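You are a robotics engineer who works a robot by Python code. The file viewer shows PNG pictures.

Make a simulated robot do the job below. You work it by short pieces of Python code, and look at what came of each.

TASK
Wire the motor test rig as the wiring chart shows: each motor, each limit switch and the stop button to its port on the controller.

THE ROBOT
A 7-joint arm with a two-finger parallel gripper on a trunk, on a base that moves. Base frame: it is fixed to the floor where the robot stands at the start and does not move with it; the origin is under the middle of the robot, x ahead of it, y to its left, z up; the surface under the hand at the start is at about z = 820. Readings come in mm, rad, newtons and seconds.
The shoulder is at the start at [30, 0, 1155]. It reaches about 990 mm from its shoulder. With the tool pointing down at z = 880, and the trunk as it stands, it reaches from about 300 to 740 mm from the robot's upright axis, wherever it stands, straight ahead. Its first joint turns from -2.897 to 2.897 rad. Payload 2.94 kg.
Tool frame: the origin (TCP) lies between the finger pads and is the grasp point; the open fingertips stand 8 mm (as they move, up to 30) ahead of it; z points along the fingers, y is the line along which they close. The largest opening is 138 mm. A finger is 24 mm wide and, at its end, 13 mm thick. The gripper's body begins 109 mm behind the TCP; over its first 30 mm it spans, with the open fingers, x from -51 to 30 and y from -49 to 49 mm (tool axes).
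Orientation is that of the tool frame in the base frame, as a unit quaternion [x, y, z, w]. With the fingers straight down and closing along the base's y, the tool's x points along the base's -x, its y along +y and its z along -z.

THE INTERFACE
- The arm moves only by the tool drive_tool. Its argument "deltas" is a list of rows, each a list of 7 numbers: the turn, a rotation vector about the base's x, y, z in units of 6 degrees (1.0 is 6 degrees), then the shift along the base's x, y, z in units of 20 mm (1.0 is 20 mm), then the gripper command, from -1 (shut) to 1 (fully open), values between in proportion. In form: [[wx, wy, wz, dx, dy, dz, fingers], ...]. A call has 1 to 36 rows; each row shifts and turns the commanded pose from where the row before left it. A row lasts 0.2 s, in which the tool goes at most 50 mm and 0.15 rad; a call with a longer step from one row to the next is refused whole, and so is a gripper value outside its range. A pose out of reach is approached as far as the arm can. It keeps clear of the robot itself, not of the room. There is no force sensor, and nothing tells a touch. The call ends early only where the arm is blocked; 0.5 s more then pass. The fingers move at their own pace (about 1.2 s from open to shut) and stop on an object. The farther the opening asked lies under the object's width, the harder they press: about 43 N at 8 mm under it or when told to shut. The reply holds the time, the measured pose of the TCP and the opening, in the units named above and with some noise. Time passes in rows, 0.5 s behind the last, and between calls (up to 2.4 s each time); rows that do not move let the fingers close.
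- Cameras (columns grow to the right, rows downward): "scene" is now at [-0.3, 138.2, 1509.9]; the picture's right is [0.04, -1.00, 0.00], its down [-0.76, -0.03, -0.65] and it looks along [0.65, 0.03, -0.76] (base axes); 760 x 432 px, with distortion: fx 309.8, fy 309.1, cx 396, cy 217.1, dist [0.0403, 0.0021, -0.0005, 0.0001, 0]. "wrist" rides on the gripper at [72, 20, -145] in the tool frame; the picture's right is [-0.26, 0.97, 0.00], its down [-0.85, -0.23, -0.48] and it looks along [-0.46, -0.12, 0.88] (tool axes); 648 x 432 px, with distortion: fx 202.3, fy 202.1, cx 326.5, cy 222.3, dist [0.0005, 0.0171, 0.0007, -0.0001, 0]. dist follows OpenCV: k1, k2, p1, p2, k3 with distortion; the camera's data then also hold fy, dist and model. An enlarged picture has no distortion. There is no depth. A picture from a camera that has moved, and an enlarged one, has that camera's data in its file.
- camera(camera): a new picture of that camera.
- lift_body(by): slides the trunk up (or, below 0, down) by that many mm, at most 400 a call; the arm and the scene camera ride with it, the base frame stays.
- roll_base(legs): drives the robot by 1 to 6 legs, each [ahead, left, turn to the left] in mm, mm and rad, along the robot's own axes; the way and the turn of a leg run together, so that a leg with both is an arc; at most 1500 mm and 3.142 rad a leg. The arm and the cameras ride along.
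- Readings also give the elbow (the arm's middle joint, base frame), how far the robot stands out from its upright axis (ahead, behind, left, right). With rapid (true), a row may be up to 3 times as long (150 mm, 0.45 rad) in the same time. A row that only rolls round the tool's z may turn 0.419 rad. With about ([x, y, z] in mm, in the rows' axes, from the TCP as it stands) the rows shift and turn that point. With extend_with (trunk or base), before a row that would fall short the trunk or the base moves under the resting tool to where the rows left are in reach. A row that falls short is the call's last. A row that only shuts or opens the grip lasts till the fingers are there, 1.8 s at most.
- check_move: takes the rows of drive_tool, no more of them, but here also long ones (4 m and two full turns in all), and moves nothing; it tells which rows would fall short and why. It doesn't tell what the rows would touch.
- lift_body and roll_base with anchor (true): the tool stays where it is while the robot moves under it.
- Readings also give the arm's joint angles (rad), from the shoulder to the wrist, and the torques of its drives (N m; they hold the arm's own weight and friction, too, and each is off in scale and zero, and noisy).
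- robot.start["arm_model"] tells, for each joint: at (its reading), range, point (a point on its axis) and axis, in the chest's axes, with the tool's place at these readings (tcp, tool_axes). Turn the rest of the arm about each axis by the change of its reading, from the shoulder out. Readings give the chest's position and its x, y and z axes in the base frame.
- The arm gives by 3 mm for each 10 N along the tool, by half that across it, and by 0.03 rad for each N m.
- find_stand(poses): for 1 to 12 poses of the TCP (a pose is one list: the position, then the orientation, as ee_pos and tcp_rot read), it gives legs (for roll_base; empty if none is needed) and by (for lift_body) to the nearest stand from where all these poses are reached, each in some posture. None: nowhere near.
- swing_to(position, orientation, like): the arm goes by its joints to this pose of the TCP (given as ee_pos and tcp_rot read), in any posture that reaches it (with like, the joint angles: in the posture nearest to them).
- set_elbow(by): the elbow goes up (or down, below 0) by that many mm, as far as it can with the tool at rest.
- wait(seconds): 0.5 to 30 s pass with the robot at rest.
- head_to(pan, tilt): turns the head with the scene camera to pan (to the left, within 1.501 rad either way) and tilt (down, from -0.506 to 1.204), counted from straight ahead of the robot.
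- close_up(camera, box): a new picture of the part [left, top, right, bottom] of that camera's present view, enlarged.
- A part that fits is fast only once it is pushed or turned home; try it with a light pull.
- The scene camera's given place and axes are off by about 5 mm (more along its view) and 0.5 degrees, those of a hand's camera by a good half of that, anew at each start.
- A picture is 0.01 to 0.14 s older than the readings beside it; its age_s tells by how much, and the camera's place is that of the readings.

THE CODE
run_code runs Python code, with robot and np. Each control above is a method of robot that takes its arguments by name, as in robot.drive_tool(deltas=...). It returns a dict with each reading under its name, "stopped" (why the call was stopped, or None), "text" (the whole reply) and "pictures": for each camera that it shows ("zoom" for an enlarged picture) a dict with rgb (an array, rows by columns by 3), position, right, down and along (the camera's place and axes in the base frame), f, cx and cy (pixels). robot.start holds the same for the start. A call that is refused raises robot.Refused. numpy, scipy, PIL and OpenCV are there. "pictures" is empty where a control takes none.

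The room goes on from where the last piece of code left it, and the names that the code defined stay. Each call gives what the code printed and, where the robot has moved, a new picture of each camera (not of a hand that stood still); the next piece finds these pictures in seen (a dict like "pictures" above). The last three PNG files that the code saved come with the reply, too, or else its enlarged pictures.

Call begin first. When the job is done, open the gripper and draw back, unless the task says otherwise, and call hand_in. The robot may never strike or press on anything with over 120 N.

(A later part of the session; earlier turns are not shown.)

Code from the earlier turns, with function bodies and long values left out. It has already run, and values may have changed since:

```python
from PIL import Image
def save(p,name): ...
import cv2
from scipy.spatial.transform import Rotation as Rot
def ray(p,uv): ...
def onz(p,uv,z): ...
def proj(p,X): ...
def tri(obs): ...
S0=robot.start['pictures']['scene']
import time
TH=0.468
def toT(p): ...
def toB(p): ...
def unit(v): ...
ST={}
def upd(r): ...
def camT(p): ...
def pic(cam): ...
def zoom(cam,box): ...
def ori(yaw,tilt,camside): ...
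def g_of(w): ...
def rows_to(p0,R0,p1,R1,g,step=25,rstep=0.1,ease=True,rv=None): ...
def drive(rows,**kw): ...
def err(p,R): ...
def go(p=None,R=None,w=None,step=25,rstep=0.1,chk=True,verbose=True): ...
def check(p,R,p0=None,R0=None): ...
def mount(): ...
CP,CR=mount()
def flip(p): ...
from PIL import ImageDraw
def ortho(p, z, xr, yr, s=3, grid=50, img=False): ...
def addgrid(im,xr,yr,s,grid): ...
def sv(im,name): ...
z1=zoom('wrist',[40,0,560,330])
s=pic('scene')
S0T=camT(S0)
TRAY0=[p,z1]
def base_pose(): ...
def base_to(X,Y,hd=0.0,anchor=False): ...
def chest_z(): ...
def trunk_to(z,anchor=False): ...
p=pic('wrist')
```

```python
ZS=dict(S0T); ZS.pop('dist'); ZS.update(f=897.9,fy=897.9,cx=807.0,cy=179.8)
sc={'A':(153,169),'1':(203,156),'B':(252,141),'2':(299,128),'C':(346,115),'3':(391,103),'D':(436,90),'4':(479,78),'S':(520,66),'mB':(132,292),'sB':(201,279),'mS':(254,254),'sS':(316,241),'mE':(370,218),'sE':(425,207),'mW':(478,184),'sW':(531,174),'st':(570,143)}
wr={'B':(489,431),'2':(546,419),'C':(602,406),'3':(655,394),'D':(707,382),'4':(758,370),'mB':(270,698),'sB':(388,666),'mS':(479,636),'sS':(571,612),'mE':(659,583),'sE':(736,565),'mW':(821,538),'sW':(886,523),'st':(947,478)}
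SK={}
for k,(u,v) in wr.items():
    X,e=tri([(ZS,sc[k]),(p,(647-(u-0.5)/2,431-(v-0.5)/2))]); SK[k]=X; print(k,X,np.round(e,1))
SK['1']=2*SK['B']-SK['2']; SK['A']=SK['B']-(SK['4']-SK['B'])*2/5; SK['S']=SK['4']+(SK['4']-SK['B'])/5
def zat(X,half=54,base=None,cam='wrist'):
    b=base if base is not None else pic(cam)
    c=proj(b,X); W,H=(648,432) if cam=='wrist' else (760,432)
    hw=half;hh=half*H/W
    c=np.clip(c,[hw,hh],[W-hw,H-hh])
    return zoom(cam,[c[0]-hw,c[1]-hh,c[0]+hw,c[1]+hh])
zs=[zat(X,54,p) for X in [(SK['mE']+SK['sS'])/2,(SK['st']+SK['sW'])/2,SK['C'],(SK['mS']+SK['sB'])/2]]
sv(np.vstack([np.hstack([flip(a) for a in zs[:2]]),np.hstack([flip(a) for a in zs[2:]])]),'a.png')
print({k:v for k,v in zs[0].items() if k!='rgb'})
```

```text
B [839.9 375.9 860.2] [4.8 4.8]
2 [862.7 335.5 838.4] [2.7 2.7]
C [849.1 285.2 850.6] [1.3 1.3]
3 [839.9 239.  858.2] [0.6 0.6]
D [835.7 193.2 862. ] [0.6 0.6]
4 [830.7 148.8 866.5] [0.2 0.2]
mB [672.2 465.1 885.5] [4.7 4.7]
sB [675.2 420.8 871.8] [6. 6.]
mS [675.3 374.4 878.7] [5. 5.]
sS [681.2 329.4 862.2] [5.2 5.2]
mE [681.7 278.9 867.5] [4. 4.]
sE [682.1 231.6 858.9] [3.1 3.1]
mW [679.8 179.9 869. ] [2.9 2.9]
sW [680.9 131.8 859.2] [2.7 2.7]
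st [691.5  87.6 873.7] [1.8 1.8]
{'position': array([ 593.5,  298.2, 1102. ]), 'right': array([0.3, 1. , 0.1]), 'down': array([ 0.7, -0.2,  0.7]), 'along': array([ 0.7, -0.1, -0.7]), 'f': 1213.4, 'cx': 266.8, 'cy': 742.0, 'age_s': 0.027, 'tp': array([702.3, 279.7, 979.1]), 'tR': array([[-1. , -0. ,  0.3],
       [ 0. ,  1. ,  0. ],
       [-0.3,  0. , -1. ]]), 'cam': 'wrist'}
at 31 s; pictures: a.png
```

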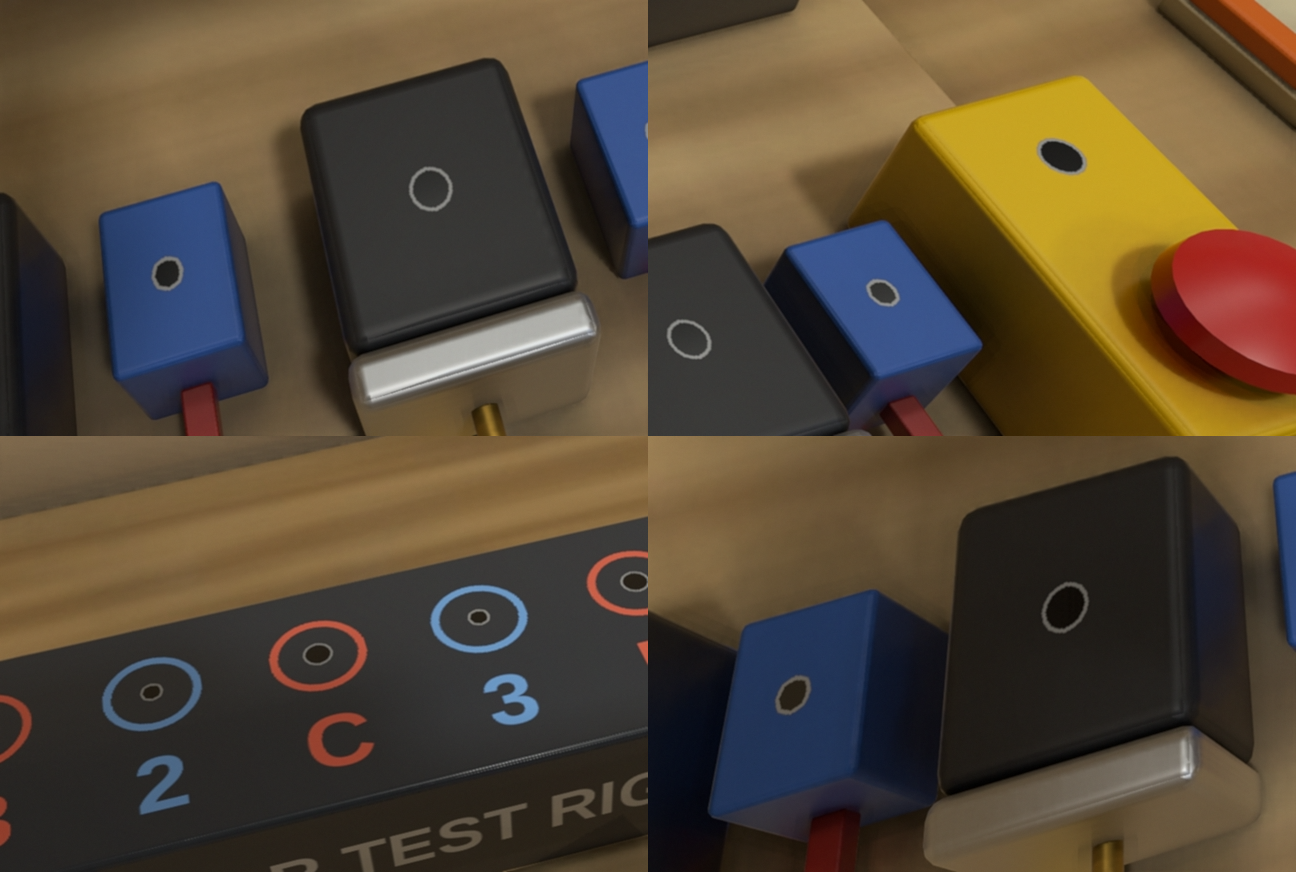

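```python
for k in 'A1B2C3D4S': SK[k]=np.array([836.,472-46.5*'A1B2C3D4S'.index(k),862.])
def inview(p,X,m=20):
    c=(X-p['position'])@p['along']
    if c<20: return False
    u,v=proj(p,X); H,W=p['rgb'].shape[:2]
    return m<u<W-m and m<v<H-m
def survey(keys=None):
    b=pic('wrist'); zs=[]; out={}
    for k in (keys or SK):
        X=SK[k]
        if not inview(b,X,15) or proj(b,X)[1]>305: continue
        zz=[z for z in zs if inview(z,X,110)]
        if not zz: zs.append(zat(X,54,b)); zz=[zs[-1]]
        out[k]=zz[0]
    return dict(b=b,z=out,p=ST['p'].copy(),R=ST['R'].copy(),q=ST['q'].copy())
t0=time.time()
V=[survey()]
for P,R in [([760,380,970],ori(0,0,-1)),([760,200,970],ori(0,0,-1)),([780,130,960],ori(-40,10,-1)),([720,150,960],ori(-90,10,-1))]:
    print(check(P,R))
    go(P,R); V.append(survey())
print(time.time()-t0,[len(v['z']) for v in V])
sv(np.vstack([np.hstack([flip(v['b']) for v in V[1:3]]),np.hstack([flip(v['b']) for v in V[3:5]])]),'a.png')
```

```text
would fall short: row 3 (row 3: the arm is stretched; short by 11.0 mm and 0.017 rad; no clear posture reaches the last pose from here; it does with the base 100.0 mm ahead and 0.0 to the left; it does with the tool turned by [0.122, -0.227, 0.0] rad about the base axes; with extend_with the robot looks for a place from which the rows are in reach)
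at [750.1 370.3 972.2] err [ 9.9  9.7 -2.2] [ 0.3  1.6 -0.3] w 138.2 q [-0.31, 1.37, -0.49, 0.17, 0.47, 1.59, 0.23]
every row is in reach
at [761.9 199.5 970. ] err [-1.9  0.5  0. ] [-0.4 -0.   0.1] w 138.2 q [-0.13, 1.22, -0.46, 0.5, 0.43, 1.47, -0.08]
every row is in reach
at [778.1 129.4 958.8] err [1.9 0.6 1.2] [-0.  -0.2  0.1] w 138.2 q [-0.18, 1.16, -0.64, 0.74, 0.51, 1.21, 0.48]
every row is in reach
at [720.5 151.2 961.2] err [-0.5 -1.2 -1.2] [ 0.2  0.1 -0.1] w 138.2 q [-0.36, 1.11, -0.8, 0.95, 0.55, 1.27, 1.33]
40.535513401031494 [18, 18, 17, 8, 9]
at 41 s; pictures: scene, wrist, a.png
```

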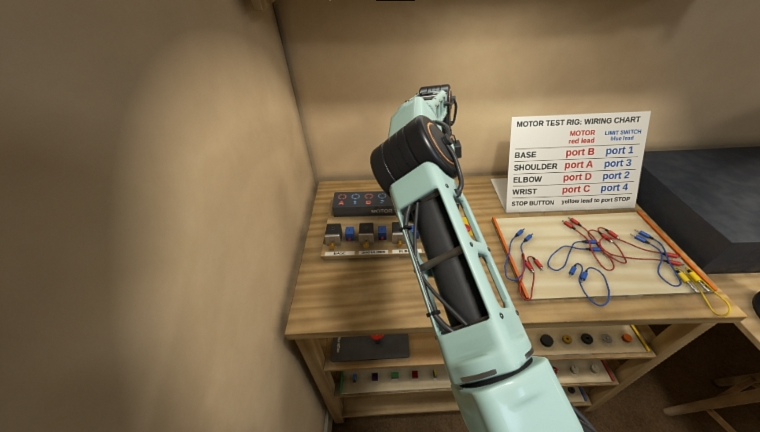

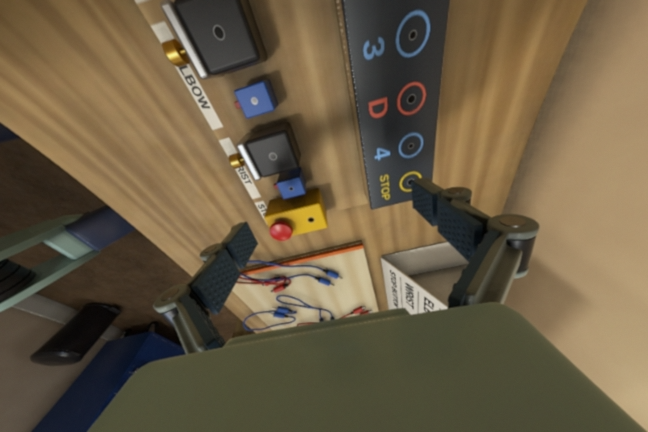

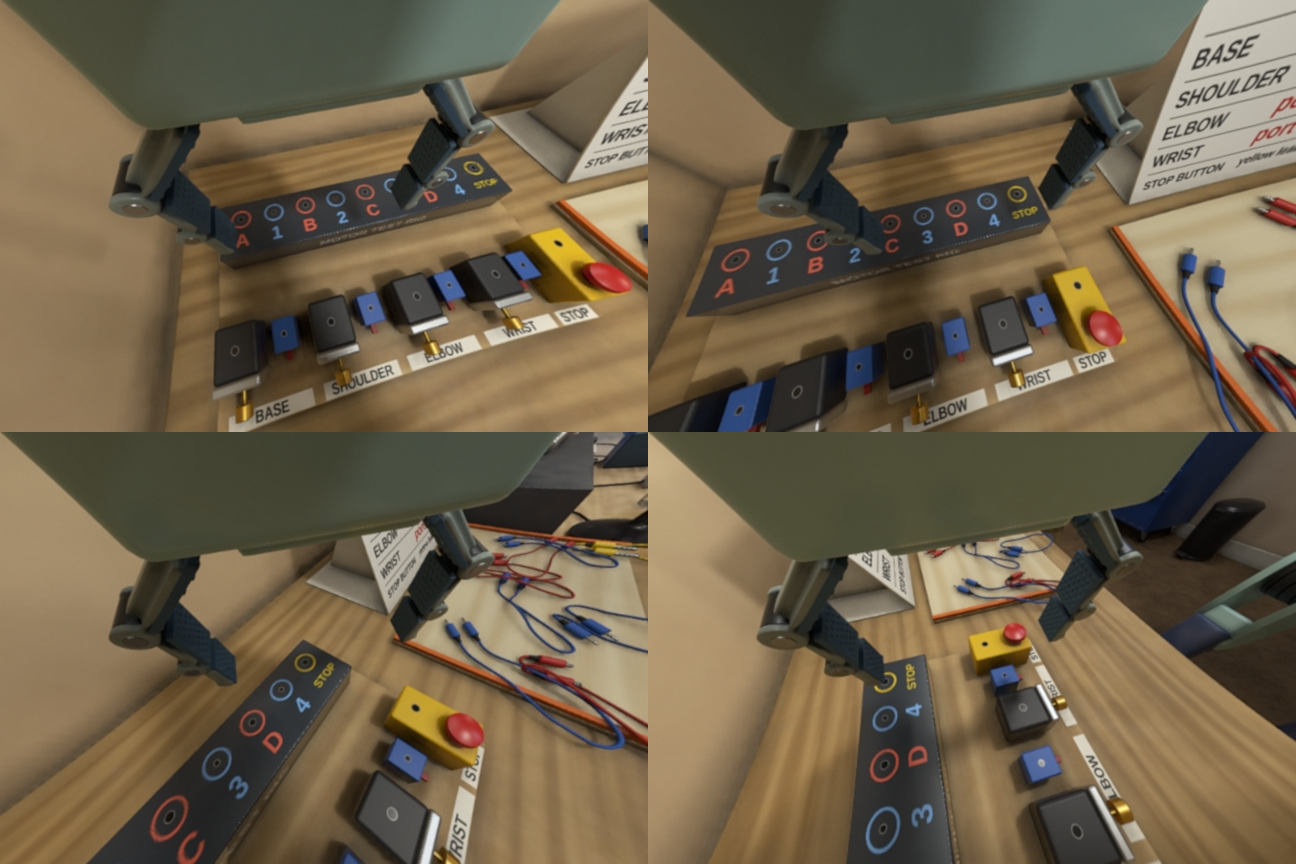

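```python
def patch(p,X,h=18,s=8):
    return ortho(p,X[2],(X[0]-h,X[0]+h),(X[1]-h,X[1]+h),s=s,grid=0)
def ringfit(p,X,rs,h=18,s=8,ret=False):
    im=patch(p,X,h,s); g=im.min(2).astype(np.float32); g=cv2.GaussianBlur(g,(0,0),1.0)
    best=(-1,)
    for r in rs:
        n=int((r+1.4)*s); yy,xx=np.mgrid[-n:n+1,-n:n+1]/s; d=np.hypot(xx,yy)
        T=np.exp(-0.5*((d-r)/0.38)**2).astype(np.float32); m=(abs(d-r)<1.3).astype(np.float32)
        T=(T-(T*m).sum()/m.sum())*m
        num=cv2.matchTemplate(g,T,cv2.TM_CCORR); s1=cv2.matchTemplate(g,m,cv2.TM_CCORR); s2=cv2.matchTemplate(g*g,m,cv2.TM_CCORR)
        sc_=num/np.sqrt(np.maximum(s2-s1**2/m.sum(),0)+m.sum()*9)/np.sqrt((T**2).sum())
        i,j=np.unravel_index(sc_[1:-1,1:-1].argmax(),sc_[1:-1,1:-1].shape); i+=1;j+=1
        if sc_[i,j]>best[0]:
            f=lambda a,b,c:0.5*(a-c)/(a-2*b+c) if (a-2*b+c)<0 else 0
            di=np.clip(f(sc_[i-1,j],sc_[i,j],sc_[i+1,j]),-1,1); dj=np.clip(f(sc_[i,j-1],sc_[i,j],sc_[i,j+1]),-1,1)
            best=(float(sc_[i,j]),r,np.array([X[0]+h-(i+di+n+0.5)/s,X[1]+h-(j+dj+n+0.5)/s,X[2]]),im,(j+dj+n,i+di+n))
    return best
RR={k:(np.arange(2.2,3.2,0.15) if k in('1','2','3','4','sB','sS','sE','sW') else np.arange(3.2,4.8,0.15)) for k in SK}
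def detect(V,h=18,thr=0.6,fixr=False):
    obs=[]
    for i,v in enumerate(V):
        for k,z in v['z'].items():
            b=ringfit(z,SK[k],RR[k],h)
            if b[0]>thr: obs.append((i,k,z,proj(z,b[2]),b[0],b[1],b[2]))
    return obs
obs=detect(V)
for k in SK:
    o=[x for x in obs if x[1]==k]
    if len(o)>=2:
        X,e=tri([(x[2],x[3]) for x in o]); print(k,X,np.round(e,2).tolist(),[(x[0],round(x[4],2),round(x[5],2)) for x in o])
    else: print(k,o and o[0][4:])
```

```text
B [818.6 374.8 881.1] [0.57, 0.42, 0.46] [(0, 0.92, np.float64(3.95)), (1, 0.91, np.float64(3.95)), (2, 0.9, np.float64(3.95))]
2 [819.2 331.5 880.2] [0.27, 0.27] [(0, 0.91, np.float64(2.95)), (1, 0.9, np.float64(2.95))]
C [818.  288.4 881.1] [0.42, 0.23, 0.79, 0.51] [(0, 0.92, np.float64(3.95)), (1, 0.92, np.float64(3.95)), (2, 0.9, np.float64(3.95)), (3, 0.89, np.float64(3.95))]
3 [816.4 244.7 882.9] [0.53, 1.27, 0.48, 1.59] [(0, 0.91, np.float64(2.95)), (2, 0.9, np.float64(2.8)), (3, 0.88, np.float64(2.95)), (4, 0.88, np.float64(2.95))]
D [815.8 202.1 883.4] [0.65, 1.36, 0.43, 1.69] [(0, 0.92, np.float64(3.95)), (2, 0.92, np.float64(3.95)), (3, 0.89, np.float64(3.95)), (4, 0.88, np.float64(3.95))]
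4 [815.2 159.6 884.1] [0.77, 1.4, 0.44, 1.69] [(0, 0.92, np.float64(2.95)), (2, 0.9, np.float64(2.8)), (3, 0.9, np.float64(2.95)), (4, 0.89, np.float64(2.95))]
mB [677.1 476.4 879. ] [0.43, 0.43] [(0, 0.95, np.float64(3.5)), (1, 0.93, np.float64(3.5))]
sB [678.9 430.5 867.8] [0.44, 0.52, 0.29] [(0, 0.93, np.float64(2.65)), (1, 0.9, np.float64(2.65)), (2, 0.91, np.float64(2.65))]
mS [676.5 380.2 878.2] [0.29, 0.44, 0.18] [(0, 0.93, np.float64(3.65)), (1, 0.9, np.float64(3.65)), (2, 0.92, np.float64(3.65))]
sS [678.  333.9 868.8] [0.19, 0.38, 0.28] [(0, 0.92, np.float64(2.8)), (1, 0.9, np.float64(2.8)), (2, 0.89, np.float64(2.8))]
mE [675.2 283.2 879.5] [0.4, 0.6, 1.1, 1.93] [(0, 0.96, np.float64(3.8)), (1, 0.92, np.float64(3.8)), (2, 0.96, np.float64(3.8)), (4, 0.87, np.float64(3.8))]
sE [676.8 237.1 869.9] [0.37, 0.55, 1.34, 2.09] [(0, 0.92, np.float64(2.8)), (1, 0.92, np.float64(2.8)), (2, 0.89, np.float64(2.8)), (4, 0.83, np.float64(2.65))]
mW [674.6 187.2 880.2] [0.44, 0.4, 1.44, 0.52, 2.17] [(0, 0.96, np.float64(3.8)), (1, 0.94, np.float64(3.8)), (2, 0.92, np.float64(3.8)), (3, 0.88, np.float64(3.65)), (4, 0.89, np.float64(3.8))]
sW [676.2 141.3 870.7] [0.57, 0.31, 1.58, 0.48, 2.2] [(0, 0.96, np.float64(2.8)), (1, 0.91, np.float64(2.8)), (2, 0.88, np.float64(2.8)), (3, 0.89, np.float64(2.8)), (4, 0.87, np.float64(2.8))]
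st [687.8  97.5 883. ] [0.71, 0.17, 1.63, 0.45, 2.07] [(0, 0.97, np.float64(4.25)), (1, 0.96, np.float64(4.25)), (2, 0.95, np.float64(4.25)), (3, 0.92, np.float64(4.25)), (4, 0.92, np.float64(4.25))]
1 [819.3 418.5 879.8] [0.31, 0.31] [(1, 0.89, np.float64(2.8)), (2, 0.9, np.float64(2.8))]
A [819.9 462.  879.2] [0.33, 0.33] [(1, 0.9, np.float64(3.95)), (2, 0.89, np.float64(3.95))]
S [815.6 117.4 883.5] [0.18, 0.73, 0.74] [(1, 0.92, np.float64(4.55)), (2, 0.9, np.float64(4.4)), (3, 0.89, np.float64(4.55))]
at 41 s; pictures: none, as the robot has not moved
```

```python
for k in SK:
    o=[x for x in obs if x[1]==k]; SK[k]=tri([(x[2],x[3]) for x in o])[0]
_go=go
def go(p=None,R=None,w=None,step=25,rstep=0.1,chk=True,verbose=True):
    p=ST['p'].copy() if p is None else np.asarray(p,float); R=ST['R'].copy() if R is None else R
    if chk and (np.linalg.norm(p-ST['p'])>15 or np.linalg.norm(err(p,R)[1])>5):
        t=check(p,R)
        if not t.startswith('every row is in reach'): raise RuntimeError(t)
    return _go(p,R,w,step,rstep,chk,verbose)
go([640,260,1030],ori(-60,5,-1))
trunk_to(1080,anchor=True)
for P,R in [([660,260,990],ori(-150,10,-1)),([660,300,990],ori(-60,5,-1)),([700,330,980],ori(45,10,-1)),([700,350,980],ori(90,0,-1)),([740,380,960],ori(10,40,-1)),([720,170,960],ori(0,45,-1))]:
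    go(P,R); V.append(survey())
print([len(v['z']) for v in V])
```

```text
at [ 639.2  259.3 1028.2] err [0.8 0.7 1.8] [ 0.1  0.1 -0.2] w 138.2 q [-0.63, 0.77, -0.76, 1.37, 0.47, 1.16, 0.9]
chest 1080.6 tcp [ 639.5  260.  1029.1]
at [660.4 259.2 990.6] err [-0.4  0.8 -0.6] [-0.3 -0.2  0. ] w 138.2 q [-0.52, 1.03, -0.99, 0.87, 0.7, 1.67, 2.45]
at [659.7 300.5 989.7] err [ 0.3 -0.5  0.3] [-0.   0.1 -0. ] w 138.2 q [-0.64, 0.82, -0.78, 1.17, 0.48, 1.31, 0.99]
at [699.4 330.  980.2] err [ 0.6  0.  -0.2] [0.1 0.2 0.1] w 138.2 q [-0.35, 0.77, -0.31, 1.12, 0.35, 1.15, -0.76]
at [700.2 350.5 980.3] err [-0.2 -0.5 -0.3] [ 0.1 -0.4 -0. ] w 138.2 q [-0.32, 0.95, -0.18, 0.75, 0.15, 1.46, -1.36]
at [740.6 379.9 960.1] err [-0.6  0.1 -0.1] [-0.3  0.2 -0. ] w 138.2 q [-0.63, 0.65, -0.44, 1.61, 0.58, 0.26, -0.32]
at [721.3 170.2 960.3] err [-1.3 -0.2 -0.3] [-0.2 -0.4  0.1] w 138.2 q [0.07, 0.49, 0.05, 1.88, 0.54, -0.01, -0.57]
[18, 18, 17, 8, 9, 11, 17, 17, 13, 15, 14]
at 66 s; pictures: scene, wrist, 218_zoom.png, 219_zoom.png, 220_zoom.png
```

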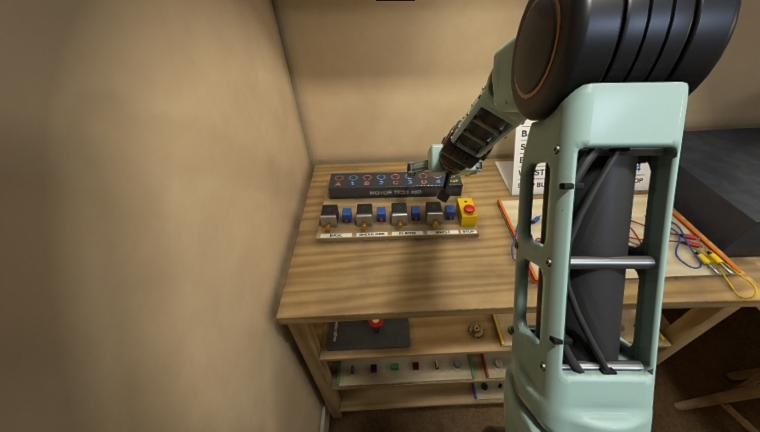

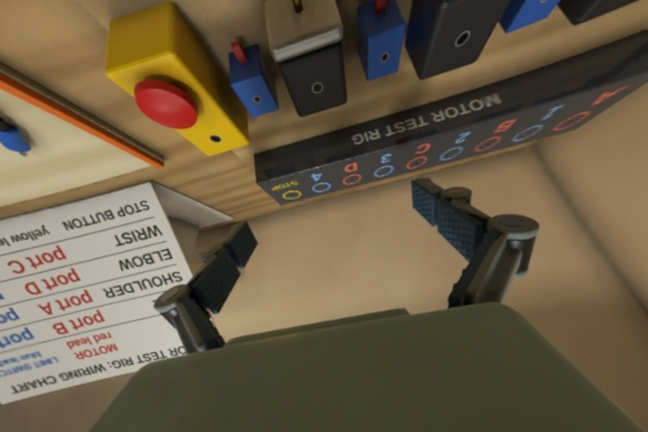

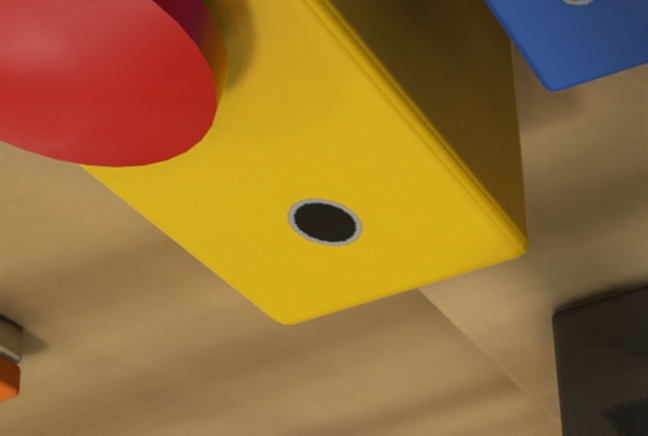

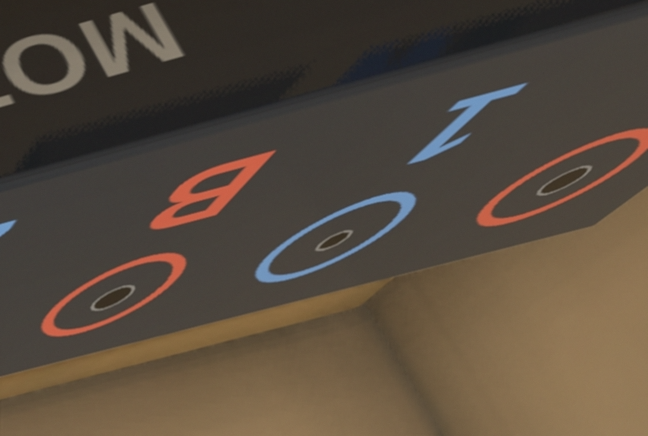

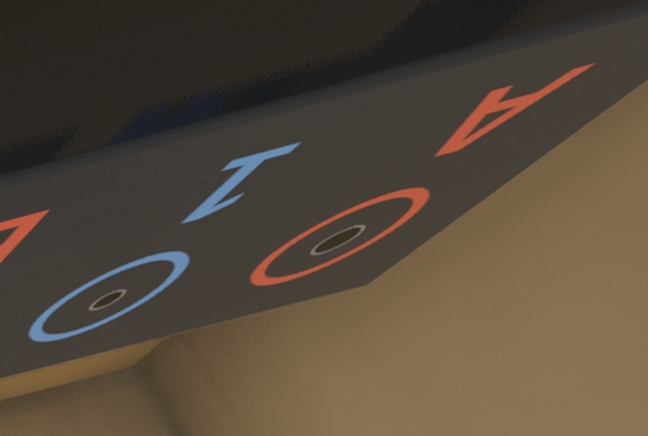

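```python
from scipy.optimize import least_squares
obs=detect(V,h=16,thr=0.72); print(len(obs))
keys=list(SK)
def camRt(p): 
    R=np.array([p['right'],p['down'],p['along']]).T; U,_,Vt=np.linalg.svd(R); return U@Vt,np.asarray(p['position'])
def ba(obs,V,perview=None,fs=False):
    nk=len(keys); nv=len(V)
    I=np.array([o[0] for o in obs]); Kk=np.array([keys.index(o[1]) for o in obs])
    N=np.array([[(o[3][0]-o[2]['cx'])/o[2]['f'],(o[3][1]-o[2]['cy'])/o[2]['f']] for o in obs])
    Rs=np.array([camRt(v['b'])[0] for v in V]); ts=np.array([camRt(v['b'])[1] for v in V])
    def res(x):
        X=x[:3*nk].reshape(-1,3); dt=x[3*nk:3*nk+3]; dr=Rot.from_rotvec(x[3*nk+3:3*nk+6]).as_matrix(); f=1+x[3*nk+6]
        R=Rs@dr; t=ts+Rs@dt; ex=[]
        if perview:
            y=x[3*nk+7:].reshape(-1,6); t=t+y[:,:3]; R=Rot.from_rotvec(y[:,3:]).as_matrix()@R
            ex=np.r_[(y[:,:3]/perview[0]).ravel(),(y[:,3:]/perview[1]).ravel()]
        c=np.einsum('ni,nij->nj',X[Kk]-t[I],R[I])
        e=(c[:,:2]/c[:,2:]*f-N)*1213
        return np.r_[e.ravel()/0.5,ex,x[3*nk+6]/(0.05 if fs else 1e-6)]
    x0=np.r_[np.array([SK[k] for k in keys]).ravel(),np.zeros(7),np.zeros(6*nv if perview else 0)]
    s=least_squares(res,x0,loss='soft_l1',f_scale=2,x_scale='jac')
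    e=res(s.x)[:2*len(obs)].reshape(-1,2)*0.5
    return s.x,e
x,e=ba(obs,V); nk=len(keys)
print('mount',np.round(x[3*nk:3*nk+3],2).tolist(),np.round(np.degrees(x[3*nk+3:3*nk+6]),3).tolist(),'rms px',np.sqrt((e**2).mean()),np.median(abs(e)))
for i in range(len(V)):
    m=np.array([o[0]==i for o in obs]); print(i,m.sum(),np.round(e[m].mean(0),2).tolist(),np.round(e[m].std(0),2).tolist())
x2,e2=ba(obs,V,(0.5,0.003))
print('mount',np.round(x2[3*nk:3*nk+3],2).tolist(),np.round(np.degrees(x2[3*nk+3:3*nk+6]),3).tolist(),'rms px',np.sqrt((e2**2).mean()),np.median(abs(e2)))
y=x2[3*nk+7:].reshape(-1,6)
for i in range(len(V)): print(i,np.round(y[i,:3],2).tolist(),np.round(np.degrees(y[i,3:]),2).tolist())
for i,k in enumerate(keys): print(k,np.round(x[3*i:3*i+3],2).tolist(),np.round(x2[3*i:3*i+3],2).tolist())
```

```text
147
mount [-1.87, 1.66, -2.04] [0.455, 0.242, -0.192] rms px 3.073252652086037 1.566870300643109
0 15 [1.43, 2.25] [0.64, 0.63]
1 15 [-1.66, -1.5] [0.85, 1.08]
2 16 [-2.3, 0.4] [2.12, 1.48]
3 8 [-0.04, 2.94] [1.39, 2.52]
4 8 [1.77, -0.53] [4.26, 0.8]
5 11 [3.71, 0.03] [1.76, 1.1]
6 16 [-0.85, -4.21] [0.64, 3.07]
7 16 [4.99, -0.83] [2.46, 0.52]
8 13 [-5.48, 3.9] [2.0, 1.34]
9 15 [-0.87, 1.57] [0.76, 0.95]
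10 14 [2.47, -0.93] [1.83, 0.66]
mount [-2.58, -0.09, -1.78] [0.136, 0.396, -0.18] rms px 0.11571375341079354 0.07199536779564453
0 [0.25, 0.23, 0.01] [-0.05, -0.04, 0.04]
1 [-0.52, -0.58, -0.54] [-0.01, -0.03, -0.04]
2 [-0.09, -0.4, 0.77] [0.0, 0.03, -0.06]
3 [0.21, -0.15, -0.1] [-0.04, -0.08, 0.01]
4 [0.29, -0.39, -1.01] [0.06, -0.02, -0.07]
5 [0.03, -0.19, 0.46] [-0.07, -0.02, 0.08]
6 [-0.31, 0.47, -0.05] [0.06, 0.09, 0.01]
7 [-0.3, 0.57, -0.22] [-0.04, 0.05, 0.07]
8 [1.07, 0.14, 0.02] [0.03, -0.04, -0.01]
9 [-0.53, -0.32, 0.68] [-0.01, -0.04, -0.03]
10 [0.12, 0.75, -0.08] [0.03, -0.0, 0.01]
B [816.41, 374.44, 882.89] [815.62, 374.35, 883.32]
2 [816.53, 331.27, 882.6] [815.51, 331.39, 883.27]
C [815.45, 288.73, 883.4] [815.41, 288.4, 883.23]
3 [815.41, 245.63, 883.39] [815.28, 245.46, 883.22]
D [815.5, 202.21, 882.98] [815.19, 202.48, 883.13]
4 [814.82, 159.52, 883.57] [814.98, 159.57, 883.29]
mB [674.39, 475.62, 881.2] [674.03, 474.7, 881.19]
sB [676.22, 429.4, 871.11] [675.89, 428.7, 871.2]
mS [674.08, 379.22, 881.23] [673.77, 378.75, 881.13]
sS [675.85, 333.11, 871.32] [675.64, 332.79, 871.23]
mE [673.74, 282.94, 881.54] [673.51, 282.81, 881.16]
sE [675.53, 236.65, 871.45] [675.37, 236.86, 871.26]
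mW [673.2, 186.66, 881.93] [673.25, 186.89, 881.15]
sW [675.01, 140.43, 871.82] [675.12, 140.97, 871.27]
st [686.73, 96.54, 883.65] [686.99, 96.97, 883.26]
1 [816.65, 417.58, 882.86] [815.8, 417.36, 883.2]
A [816.86, 460.71, 882.75] [815.92, 460.32, 883.16]
S [814.59, 116.88, 883.65] [814.9, 116.59, 883.24]
at 66 s; pictures: none, as the robot has not moved
```

```python
for i,k in enumerate(keys): SK[k]=x2[3*i:3*i+3].copy()
DT=x2[3*nk:3*nk+3].copy(); DR=Rot.from_rotvec(x2[3*nk+3:3*nk+6]).as_matrix()
MP=np.mean([(v['b']['position']-v['p'])@v['R'] for v in V],0)
MR=Rot.from_matrix([v['R'].T@camRt(v['b'])[0] for v in V]).mean().as_matrix()
print(MP,np.std([(v['b']['position']-v['p'])@v['R'] for v in V],0),np.round(MR.T,4).tolist())
print([np.round(np.degrees(Rot.from_matrix(v['R'].T@camRt(v['b'])[0]@MR.T).as_rotvec()),2).tolist() for v in V])
CPt=MP+MR@DT; CRt=MR@DR   # true camera in tool frame
print(CPt)
def setpose(p,R,t):
    p=dict(p); p['position']=np.array(t); p['right'],p['down'],p['along']=R[:,0].copy(),R[:,1].copy(),R[:,2].copy(); return p
def fixw(p):
    R,t=camRt(p); q=setpose(p,R@DR,t+R@DT); q['tR']=R@MR.T; q['tp']=t-q['tR']@MP; return q
def intool(p): return setpose(p,CRt,CPt)
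_pic,_zoom=pic,zoom
def pic(cam):
    p=_pic(cam); return fixw(p) if cam=='wrist' else p
def zoom(cam,box):
    p=_zoom(cam,box); return fixw(p) if cam=='wrist' else p
import pickle
pickle.dump(dict(SK=SK,DT=DT,DR=DR,MP=MP,MR=MR),open('calib.pkl','wb'))
def grip(w,n=1):
    ST['g']=g_of(w); r=drive([[0,0,0,0,0,0,ST['g']]]*n); print('width',ST['w']); return r
go([640,230,1000],ori(0,40,-1))
grip(12)
b=pic('wrist'); z=zat(ST['p']+ST['R']@np.array([0,0,10]),54,b); sv(z['rgb'],'a.png'); ZF12=z
s=pic('scene'); zs_=zat(ST['p'],63,s,'scene'); sv(zs_['rgb'],'b.png')
print(proj(intool(z),[[12,6,30],[-12,6,30],[12,-6,30],[-12,-6,30],[12,-6,0],[-12,-6,0]]))
```

```text
[  72.2   19.4 -146.2] [0.8 1.  0.8] [[-0.2624, 0.965, 0.0001], [-0.8486, -0.2307, -0.4761], [-0.4594, -0.125, 0.8794]]
[[-0.09, 0.03, 0.06], [0.07, 0.01, -0.01], [0.08, -0.04, -0.0], [0.06, 0.03, -0.03], [-0.01, -0.05, 0.01], [0.05, 0.04, 0.04], [-0.1, -0.01, 0.02], [-0.07, -0.07, 0.04], [0.07, 0.09, -0.01], [-0.04, 0.09, -0.05], [-0.02, -0.12, -0.08]]
[  73.7   17.2 -147.7]
at [639.5 228.6 999.8] err [0.5 1.4 0.2] [ 0.2  0.2 -0.2] w 138.2 q [-0.65, 0.3, -0.61, 2.06, 0.58, 0.16, -0.42]
width 11.7
[[342.7  83.6]
 [379.  219.9]
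 [267.4 102.7]
 [307.7 237. ]
 [260.6 181.7]
 [307.5 331.5]]
at 70 s; pictures: scene, wrist, a.png, b.png
```

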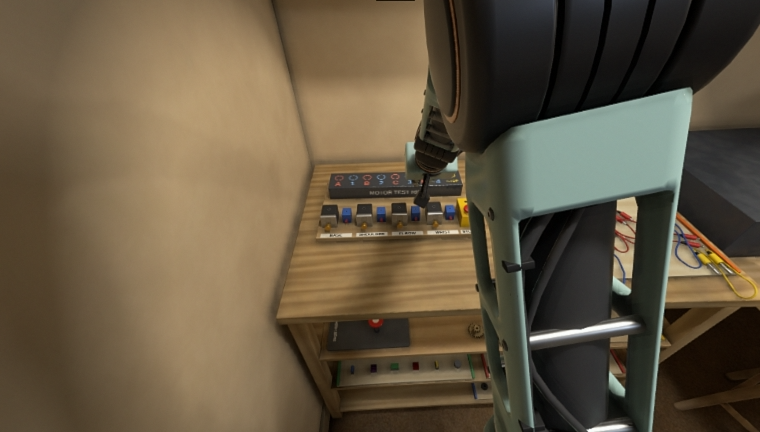

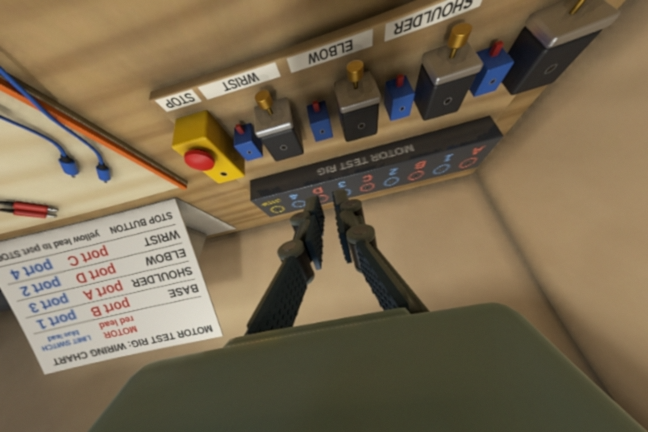

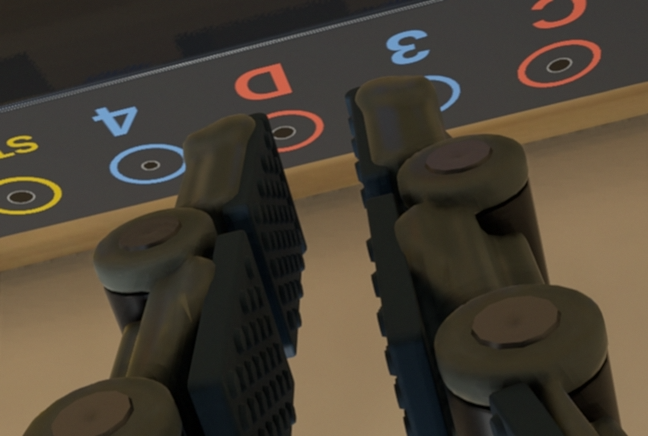

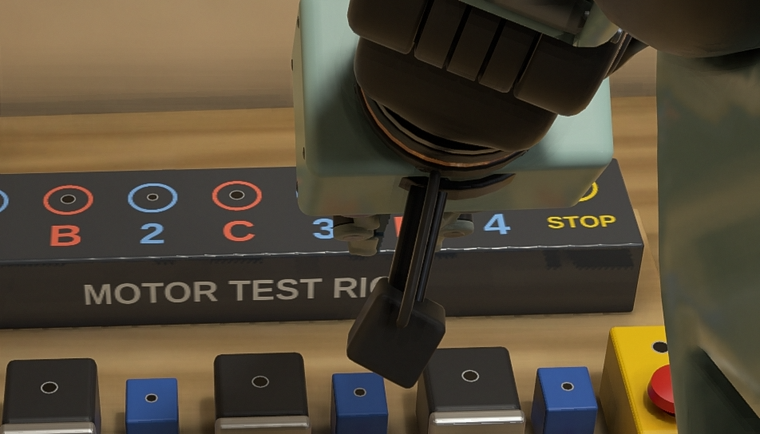

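```python
def onplane(p,uv,n,d):
    o,r=ray(p,uv); n=np.asarray(n,float); return o+r*(d-o@n)/(r@n)
zt=intool(ZF12)
for n,uv,xx in [('R tip near',(346,93),12),('L tip near',(264,113),12),('L tip far',(305,250),-12),('L pad2 near',(245,231),12),('L pad2 far',(297,352),-12),('R pad2 near',(368,197),12)]:
    print(n,onplane(zt,uv,[1,0,0],xx),onplane(zt,uv,[0,1,0],6*np.sign(n[0]=='R' or -1)))
def sweep(ps,c,h,zr):
    out=[]
    for z in zr:
        ims=[ortho(p,z,(c[0]-h[0],c[0]+h[0]),(c[1]-h[1],c[1]+h[1]),s=2,grid=0).astype(np.float32).mean(2) for p in ps]
        ims=[cv2.GaussianBlur(i,(0,0),1.5)-cv2.GaussianBlur(i,(0,0),8) for i in ims]
        ims=[(i-i.mean())/(i.std()+1e-6) for i in ims]
        out.append(np.mean([(ims[i]*ims[j]).mean() for i in range(len(ims)) for j in range(i)]))
    return zr[int(np.argmax(out))],max(out)
VB=[fixw(v['b']) for v in V]
for name,c,h in [('label',(608,283),(14,35)),('table',(560,280),(30,60)),('trayrail',(735,-20),(25,20)),('blueplugs',(672,-90),(25,25)),('redplugs',(555,-78),(25,22))]:
    ps=[p for p in VB+[fixw(TRAY0[0])] if inview(p,np.r_[c,830.],25) and proj(p,np.r_[c,830.])[1]<290]
    print(name,len(ps),sweep(ps,c,h,np.arange(810,850,0.5)) if len(ps)>1 else None)
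go([600,260,1080],ori(90,60,-1)) if False else None
```

```text
Traceback (most recent call last):
  File "code16", line 6, in <module>
    print(n,onplane(zt,uv,[1,0,0],xx),onplane(zt,uv,[0,1,0],6*np.sign(n[0]=='R' or -1)))
                                                              ~~~~~~~^^^^^^^^^^^^^^^^^
numpy._core._exceptions._UFuncNoLoopError: ufunc 'sign' did not contain a loop with signature matching types <class 'numpy.dtypes.BoolDType'> -> None
at 70 s; pictures: none, as the robot has not moved
```

```python
for n,uv,xx in [('R tip near',(346,93),12),('L tip near',(264,113),12),('L tip far',(305,250),-12),('L pad2 near',(245,231),12),('L pad2 far',(297,352),-12),('R pad2 near',(368,197),12)]:
    print(n,onplane(zt,uv,[1,0,0],xx),onplane(zt,uv,[0,1,0],6 if n[0]=='R' else -6))
def sweep(ps,c,h,zr):
    out=[]
    for z in zr:
        ims=[ortho(p,z,(c[0]-h[0],c[0]+h[0]),(c[1]-h[1],c[1]+h[1]),s=2,grid=0).astype(np.float32).mean(2) for p in ps]
        ims=[cv2.GaussianBlur(i,(0,0),1.5)-cv2.GaussianBlur(i,(0,0),8) for i in ims]
        ims=[(i-i.mean())/(i.std()+1e-6) for i in ims]
        out.append(np.mean([(ims[i]*ims[j]).mean() for i in range(len(ims)) for j in range(i)]))
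    return zr[int(np.argmax(out))],max(out)
VB=[fixw(v['b']) for v in V]
for name,c,h in [('label',(608,283),(14,35)),('table',(560,280),(30,60)),('trayrail',(735,-20),(25,20)),('blueplugs',(672,-90),(25,25)),('redplugs',(555,-78),(25,22))]:
    ps=[p for p in VB+[fixw(TRAY0[0])] if inview(p,np.r_[c,830.],25) and proj(p,np.r_[c,830.])[1]<290]
    print(name,len(ps),sweep(ps,c,h,np.arange(810,850,0.5)) if len(ps)>1 else None)
sv(ortho(VB[6],830,(480,900),(20,560),s=2),'a.png')
```

```text
R tip near [12.   6.4 25.5] [ 9.7  6.  32. ]
L tip near [12.  -6.4 25.8] [13.1 -6.  22.8]
L tip far [-12.   -6.4  25.5] [-10.4  -6.   22.3]
L pad2 near [ 12.   -7.5 -14. ] [ 15.7  -6.  -22.1]
L pad2 far [-12.   -7.5  -4.9] [ -6.8  -6.  -13.5]
R pad2 near [ 12.    8.1 -12.8] [-2.4  6.  18.6]
label 7 (np.float64(839.5), np.float32(0.5131224))
table 4 (np.float64(820.5), np.float32(0.60361564))
trayrail 8 (np.float64(830.5), np.float32(0.4114798))
blueplugs 6 (np.float64(833.5), np.float32(0.5981676))
redplugs 4 (np.float64(833.0), np.float32(0.37264666))
at 70 s; pictures: a.png
```

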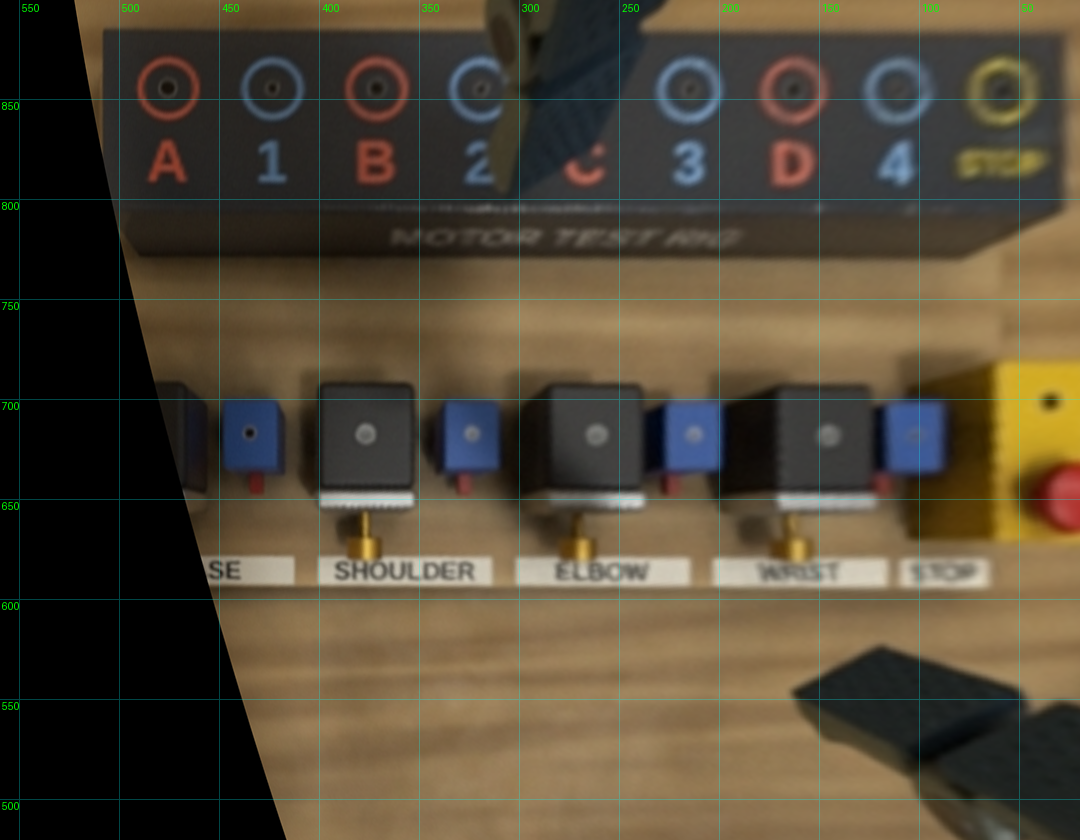

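```python
def orthoz(xr,yr,z,s=4,tile=110,grid=20,b=None,cam='wrist'):
    b=b or pic(cam); W0,H0=(648,432) if cam=='wrist' else (760,432)
    H=int((xr[1]-xr[0])*s);W=int((yr[1]-yr[0])*s); out=np.zeros((H,W,3),np.uint8)
    nx=int(np.ceil((xr[1]-xr[0])/tile)); ny=int(np.ceil((yr[1]-yr[0])/tile)); zs=[]
    rr=np.linspace(0,H,nx+1).astype(int); cc=np.linspace(0,W,ny+1).astype(int)
    for i in range(nx):
        for j in range(ny):
            x1,x0=xr[1]-rr[i]/s,xr[1]-rr[i+1]/s; y1,y0=yr[1]-cc[j]/s,yr[1]-cc[j+1]/s
            uv=proj(b,[[x,y,z] for x in(x0,x1) for y in(y0,y1)]); lo=np.maximum(uv.min(0)-3,0); hi=np.minimum(uv.max(0)+3,[W0,H0])
            if (hi-lo).min()<8: continue
            zz=zoom(cam,[lo[0],lo[1],hi[0],hi[1]])
            if 'pnp' in b: zz=setpose(zz,*camRt(b))
            zs.append(zz)
            im=ortho(zz,z,(x0-1e-6,x1),(y0-1e-6,y1),s=s,grid=0)
            out[rr[i]:rr[i+1],cc[j]:cc[j+1]]=im[:rr[i+1]-rr[i],:cc[j+1]-cc[j]]
    ST['ortho']=(out,xr,yr,z,s,zs)
    return addgrid(out,xr,yr,s,grid) if grid else out
go([560,120,1060],ori(0,5,-1),w=138.2)
trunk_to(1200,anchor=True)
base_to(60,-80)
go([640,-130,930],ori(0,0,-1))
sv(orthoz((400,720),(-300,20),833,s=3.5,grid=50),'a.png'); TB=[pic('wrist')]
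go([700,-330,930],ori(0,0,-1))
sv(orthoz((440,760),(-520,-200),833,s=3.5,grid=50),'b.png'); TB.append(pic('wrist'))
```

```text
at [ 559.2  120.3 1059.5] err [ 0.8 -0.3  0.5] [ 0.2  0.3 -0. ] w 137.7 q [-0.51, 0.38, -0.83, 1.62, 0.33, 1.18, -0.38]
chest 1196.9 tcp [ 559.4  120.3 1059.3]
base (array([ 58.5, -82.8]), 0.008999999999999952) tcp [ 586.5 -136.7 1060.5]
at [ 641.4 -127.9  929. ] err [-1.4 -2.1  1. ] [-0.1  0.  -0.3] w 137.7 q [-0.3, 0.9, -0.6, 1.55, 0.61, 0.89, -0.51]
at [ 698.4 -330.5  930. ] err [1.6 0.5 0. ] [-0.  -0.1  0.3] w 137.7 q [0.15, 1.16, -0.59, 0.96, 0.59, 1.16, -0.65]
at 82 s; pictures: scene, wrist, a.png, b.png
```

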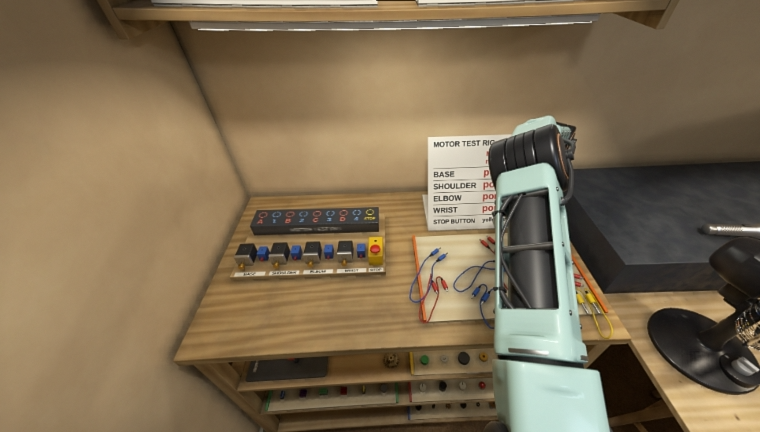

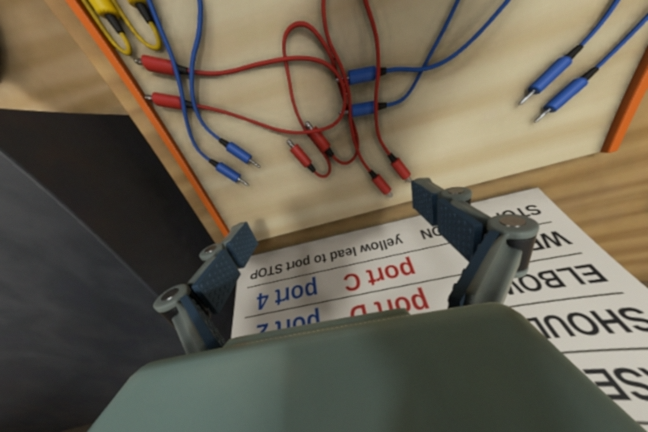

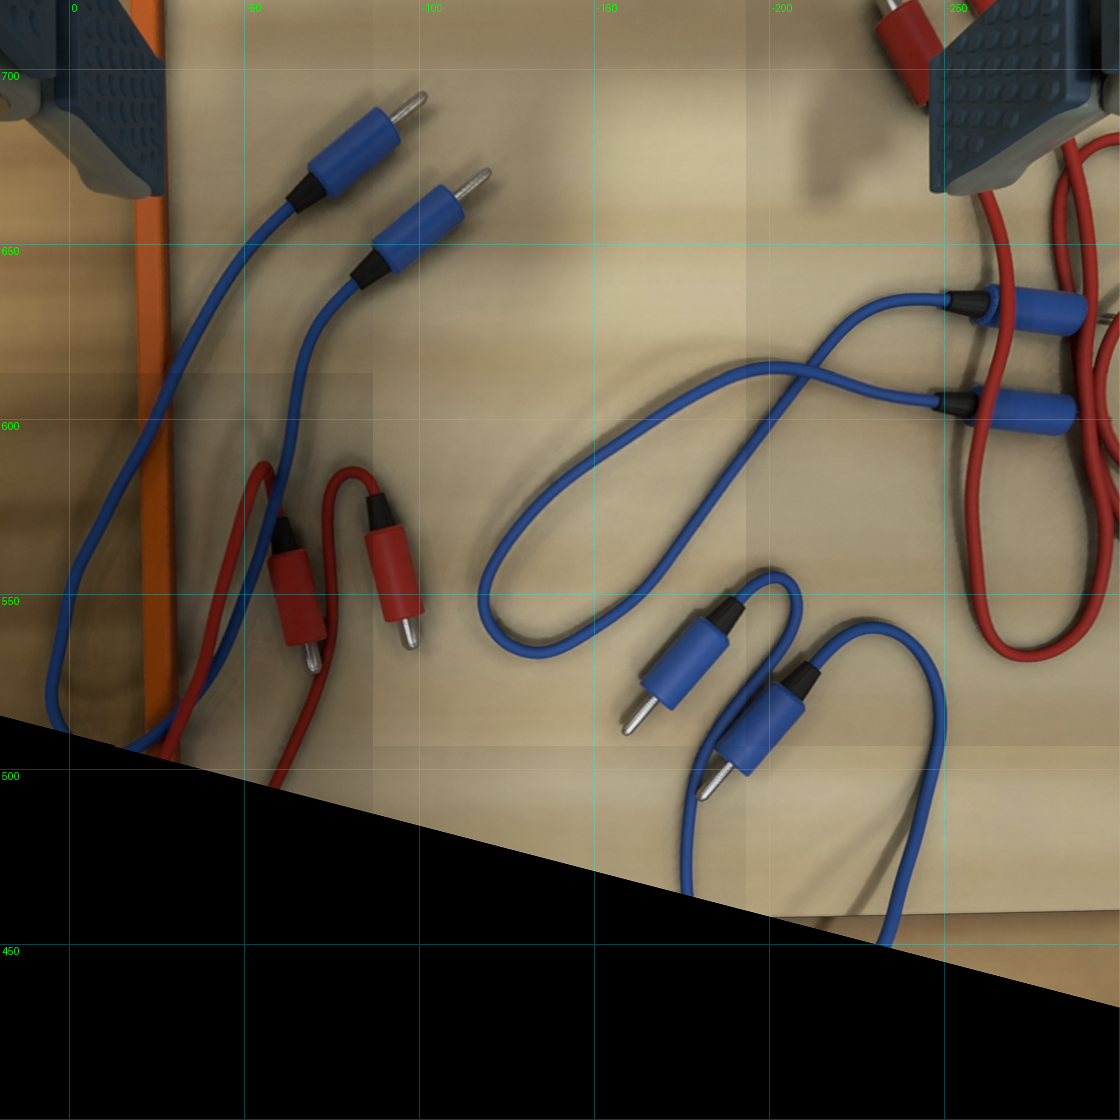

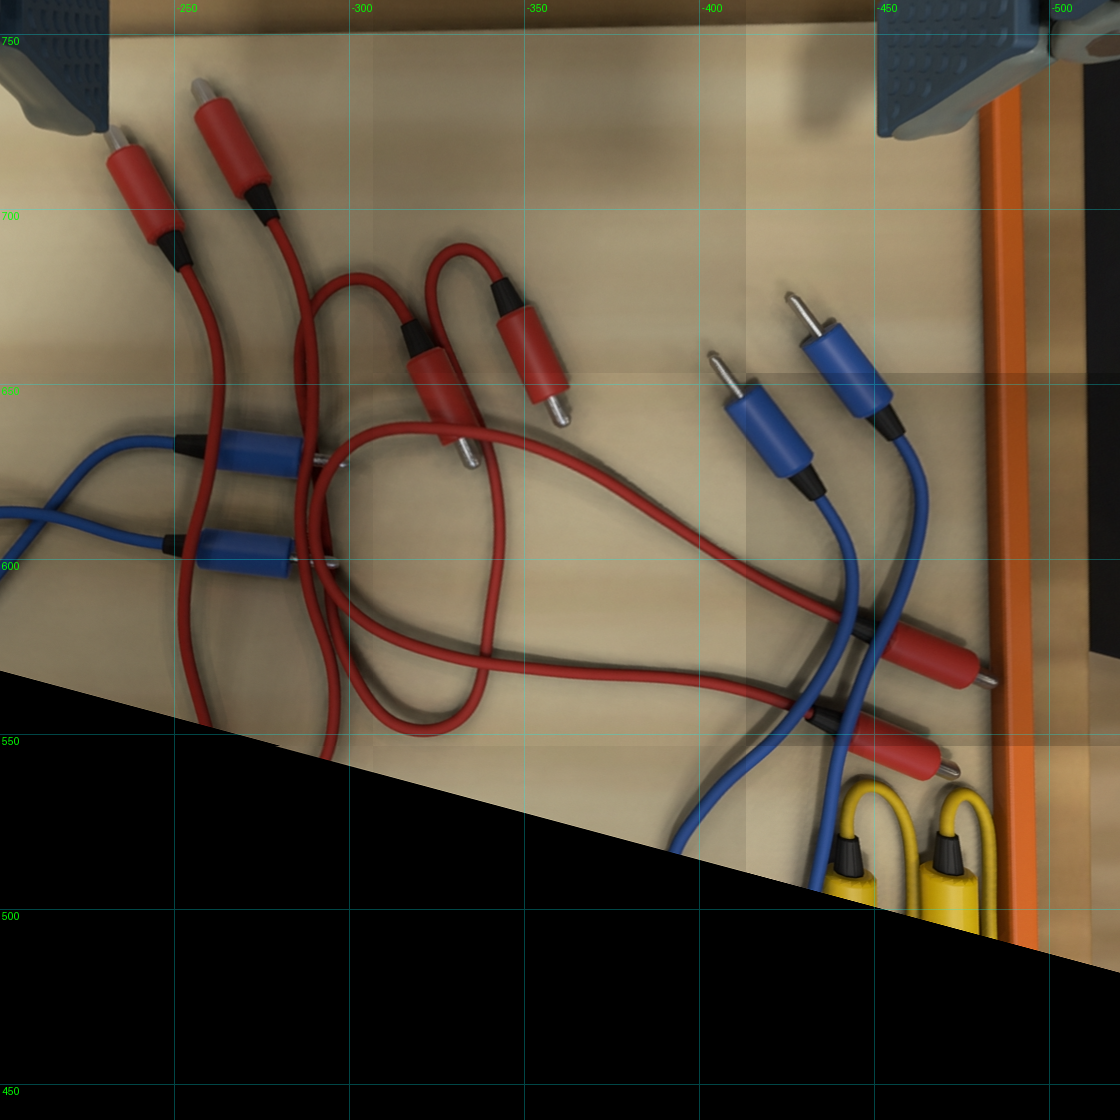

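```python
from scipy.spatial import ConvexHull
from scipy.ndimage import map_coordinates, gaussian_filter1d
from matplotlib.path import Path as MPath
```

```text
Traceback (most recent call last):
  File "code19", line 4, in <module>
    from matplotlib.path import Path as MPath
ModuleNotFoundError: No module named 'matplotlib'
at 82 s; pictures: none, as the robot has not moved
```

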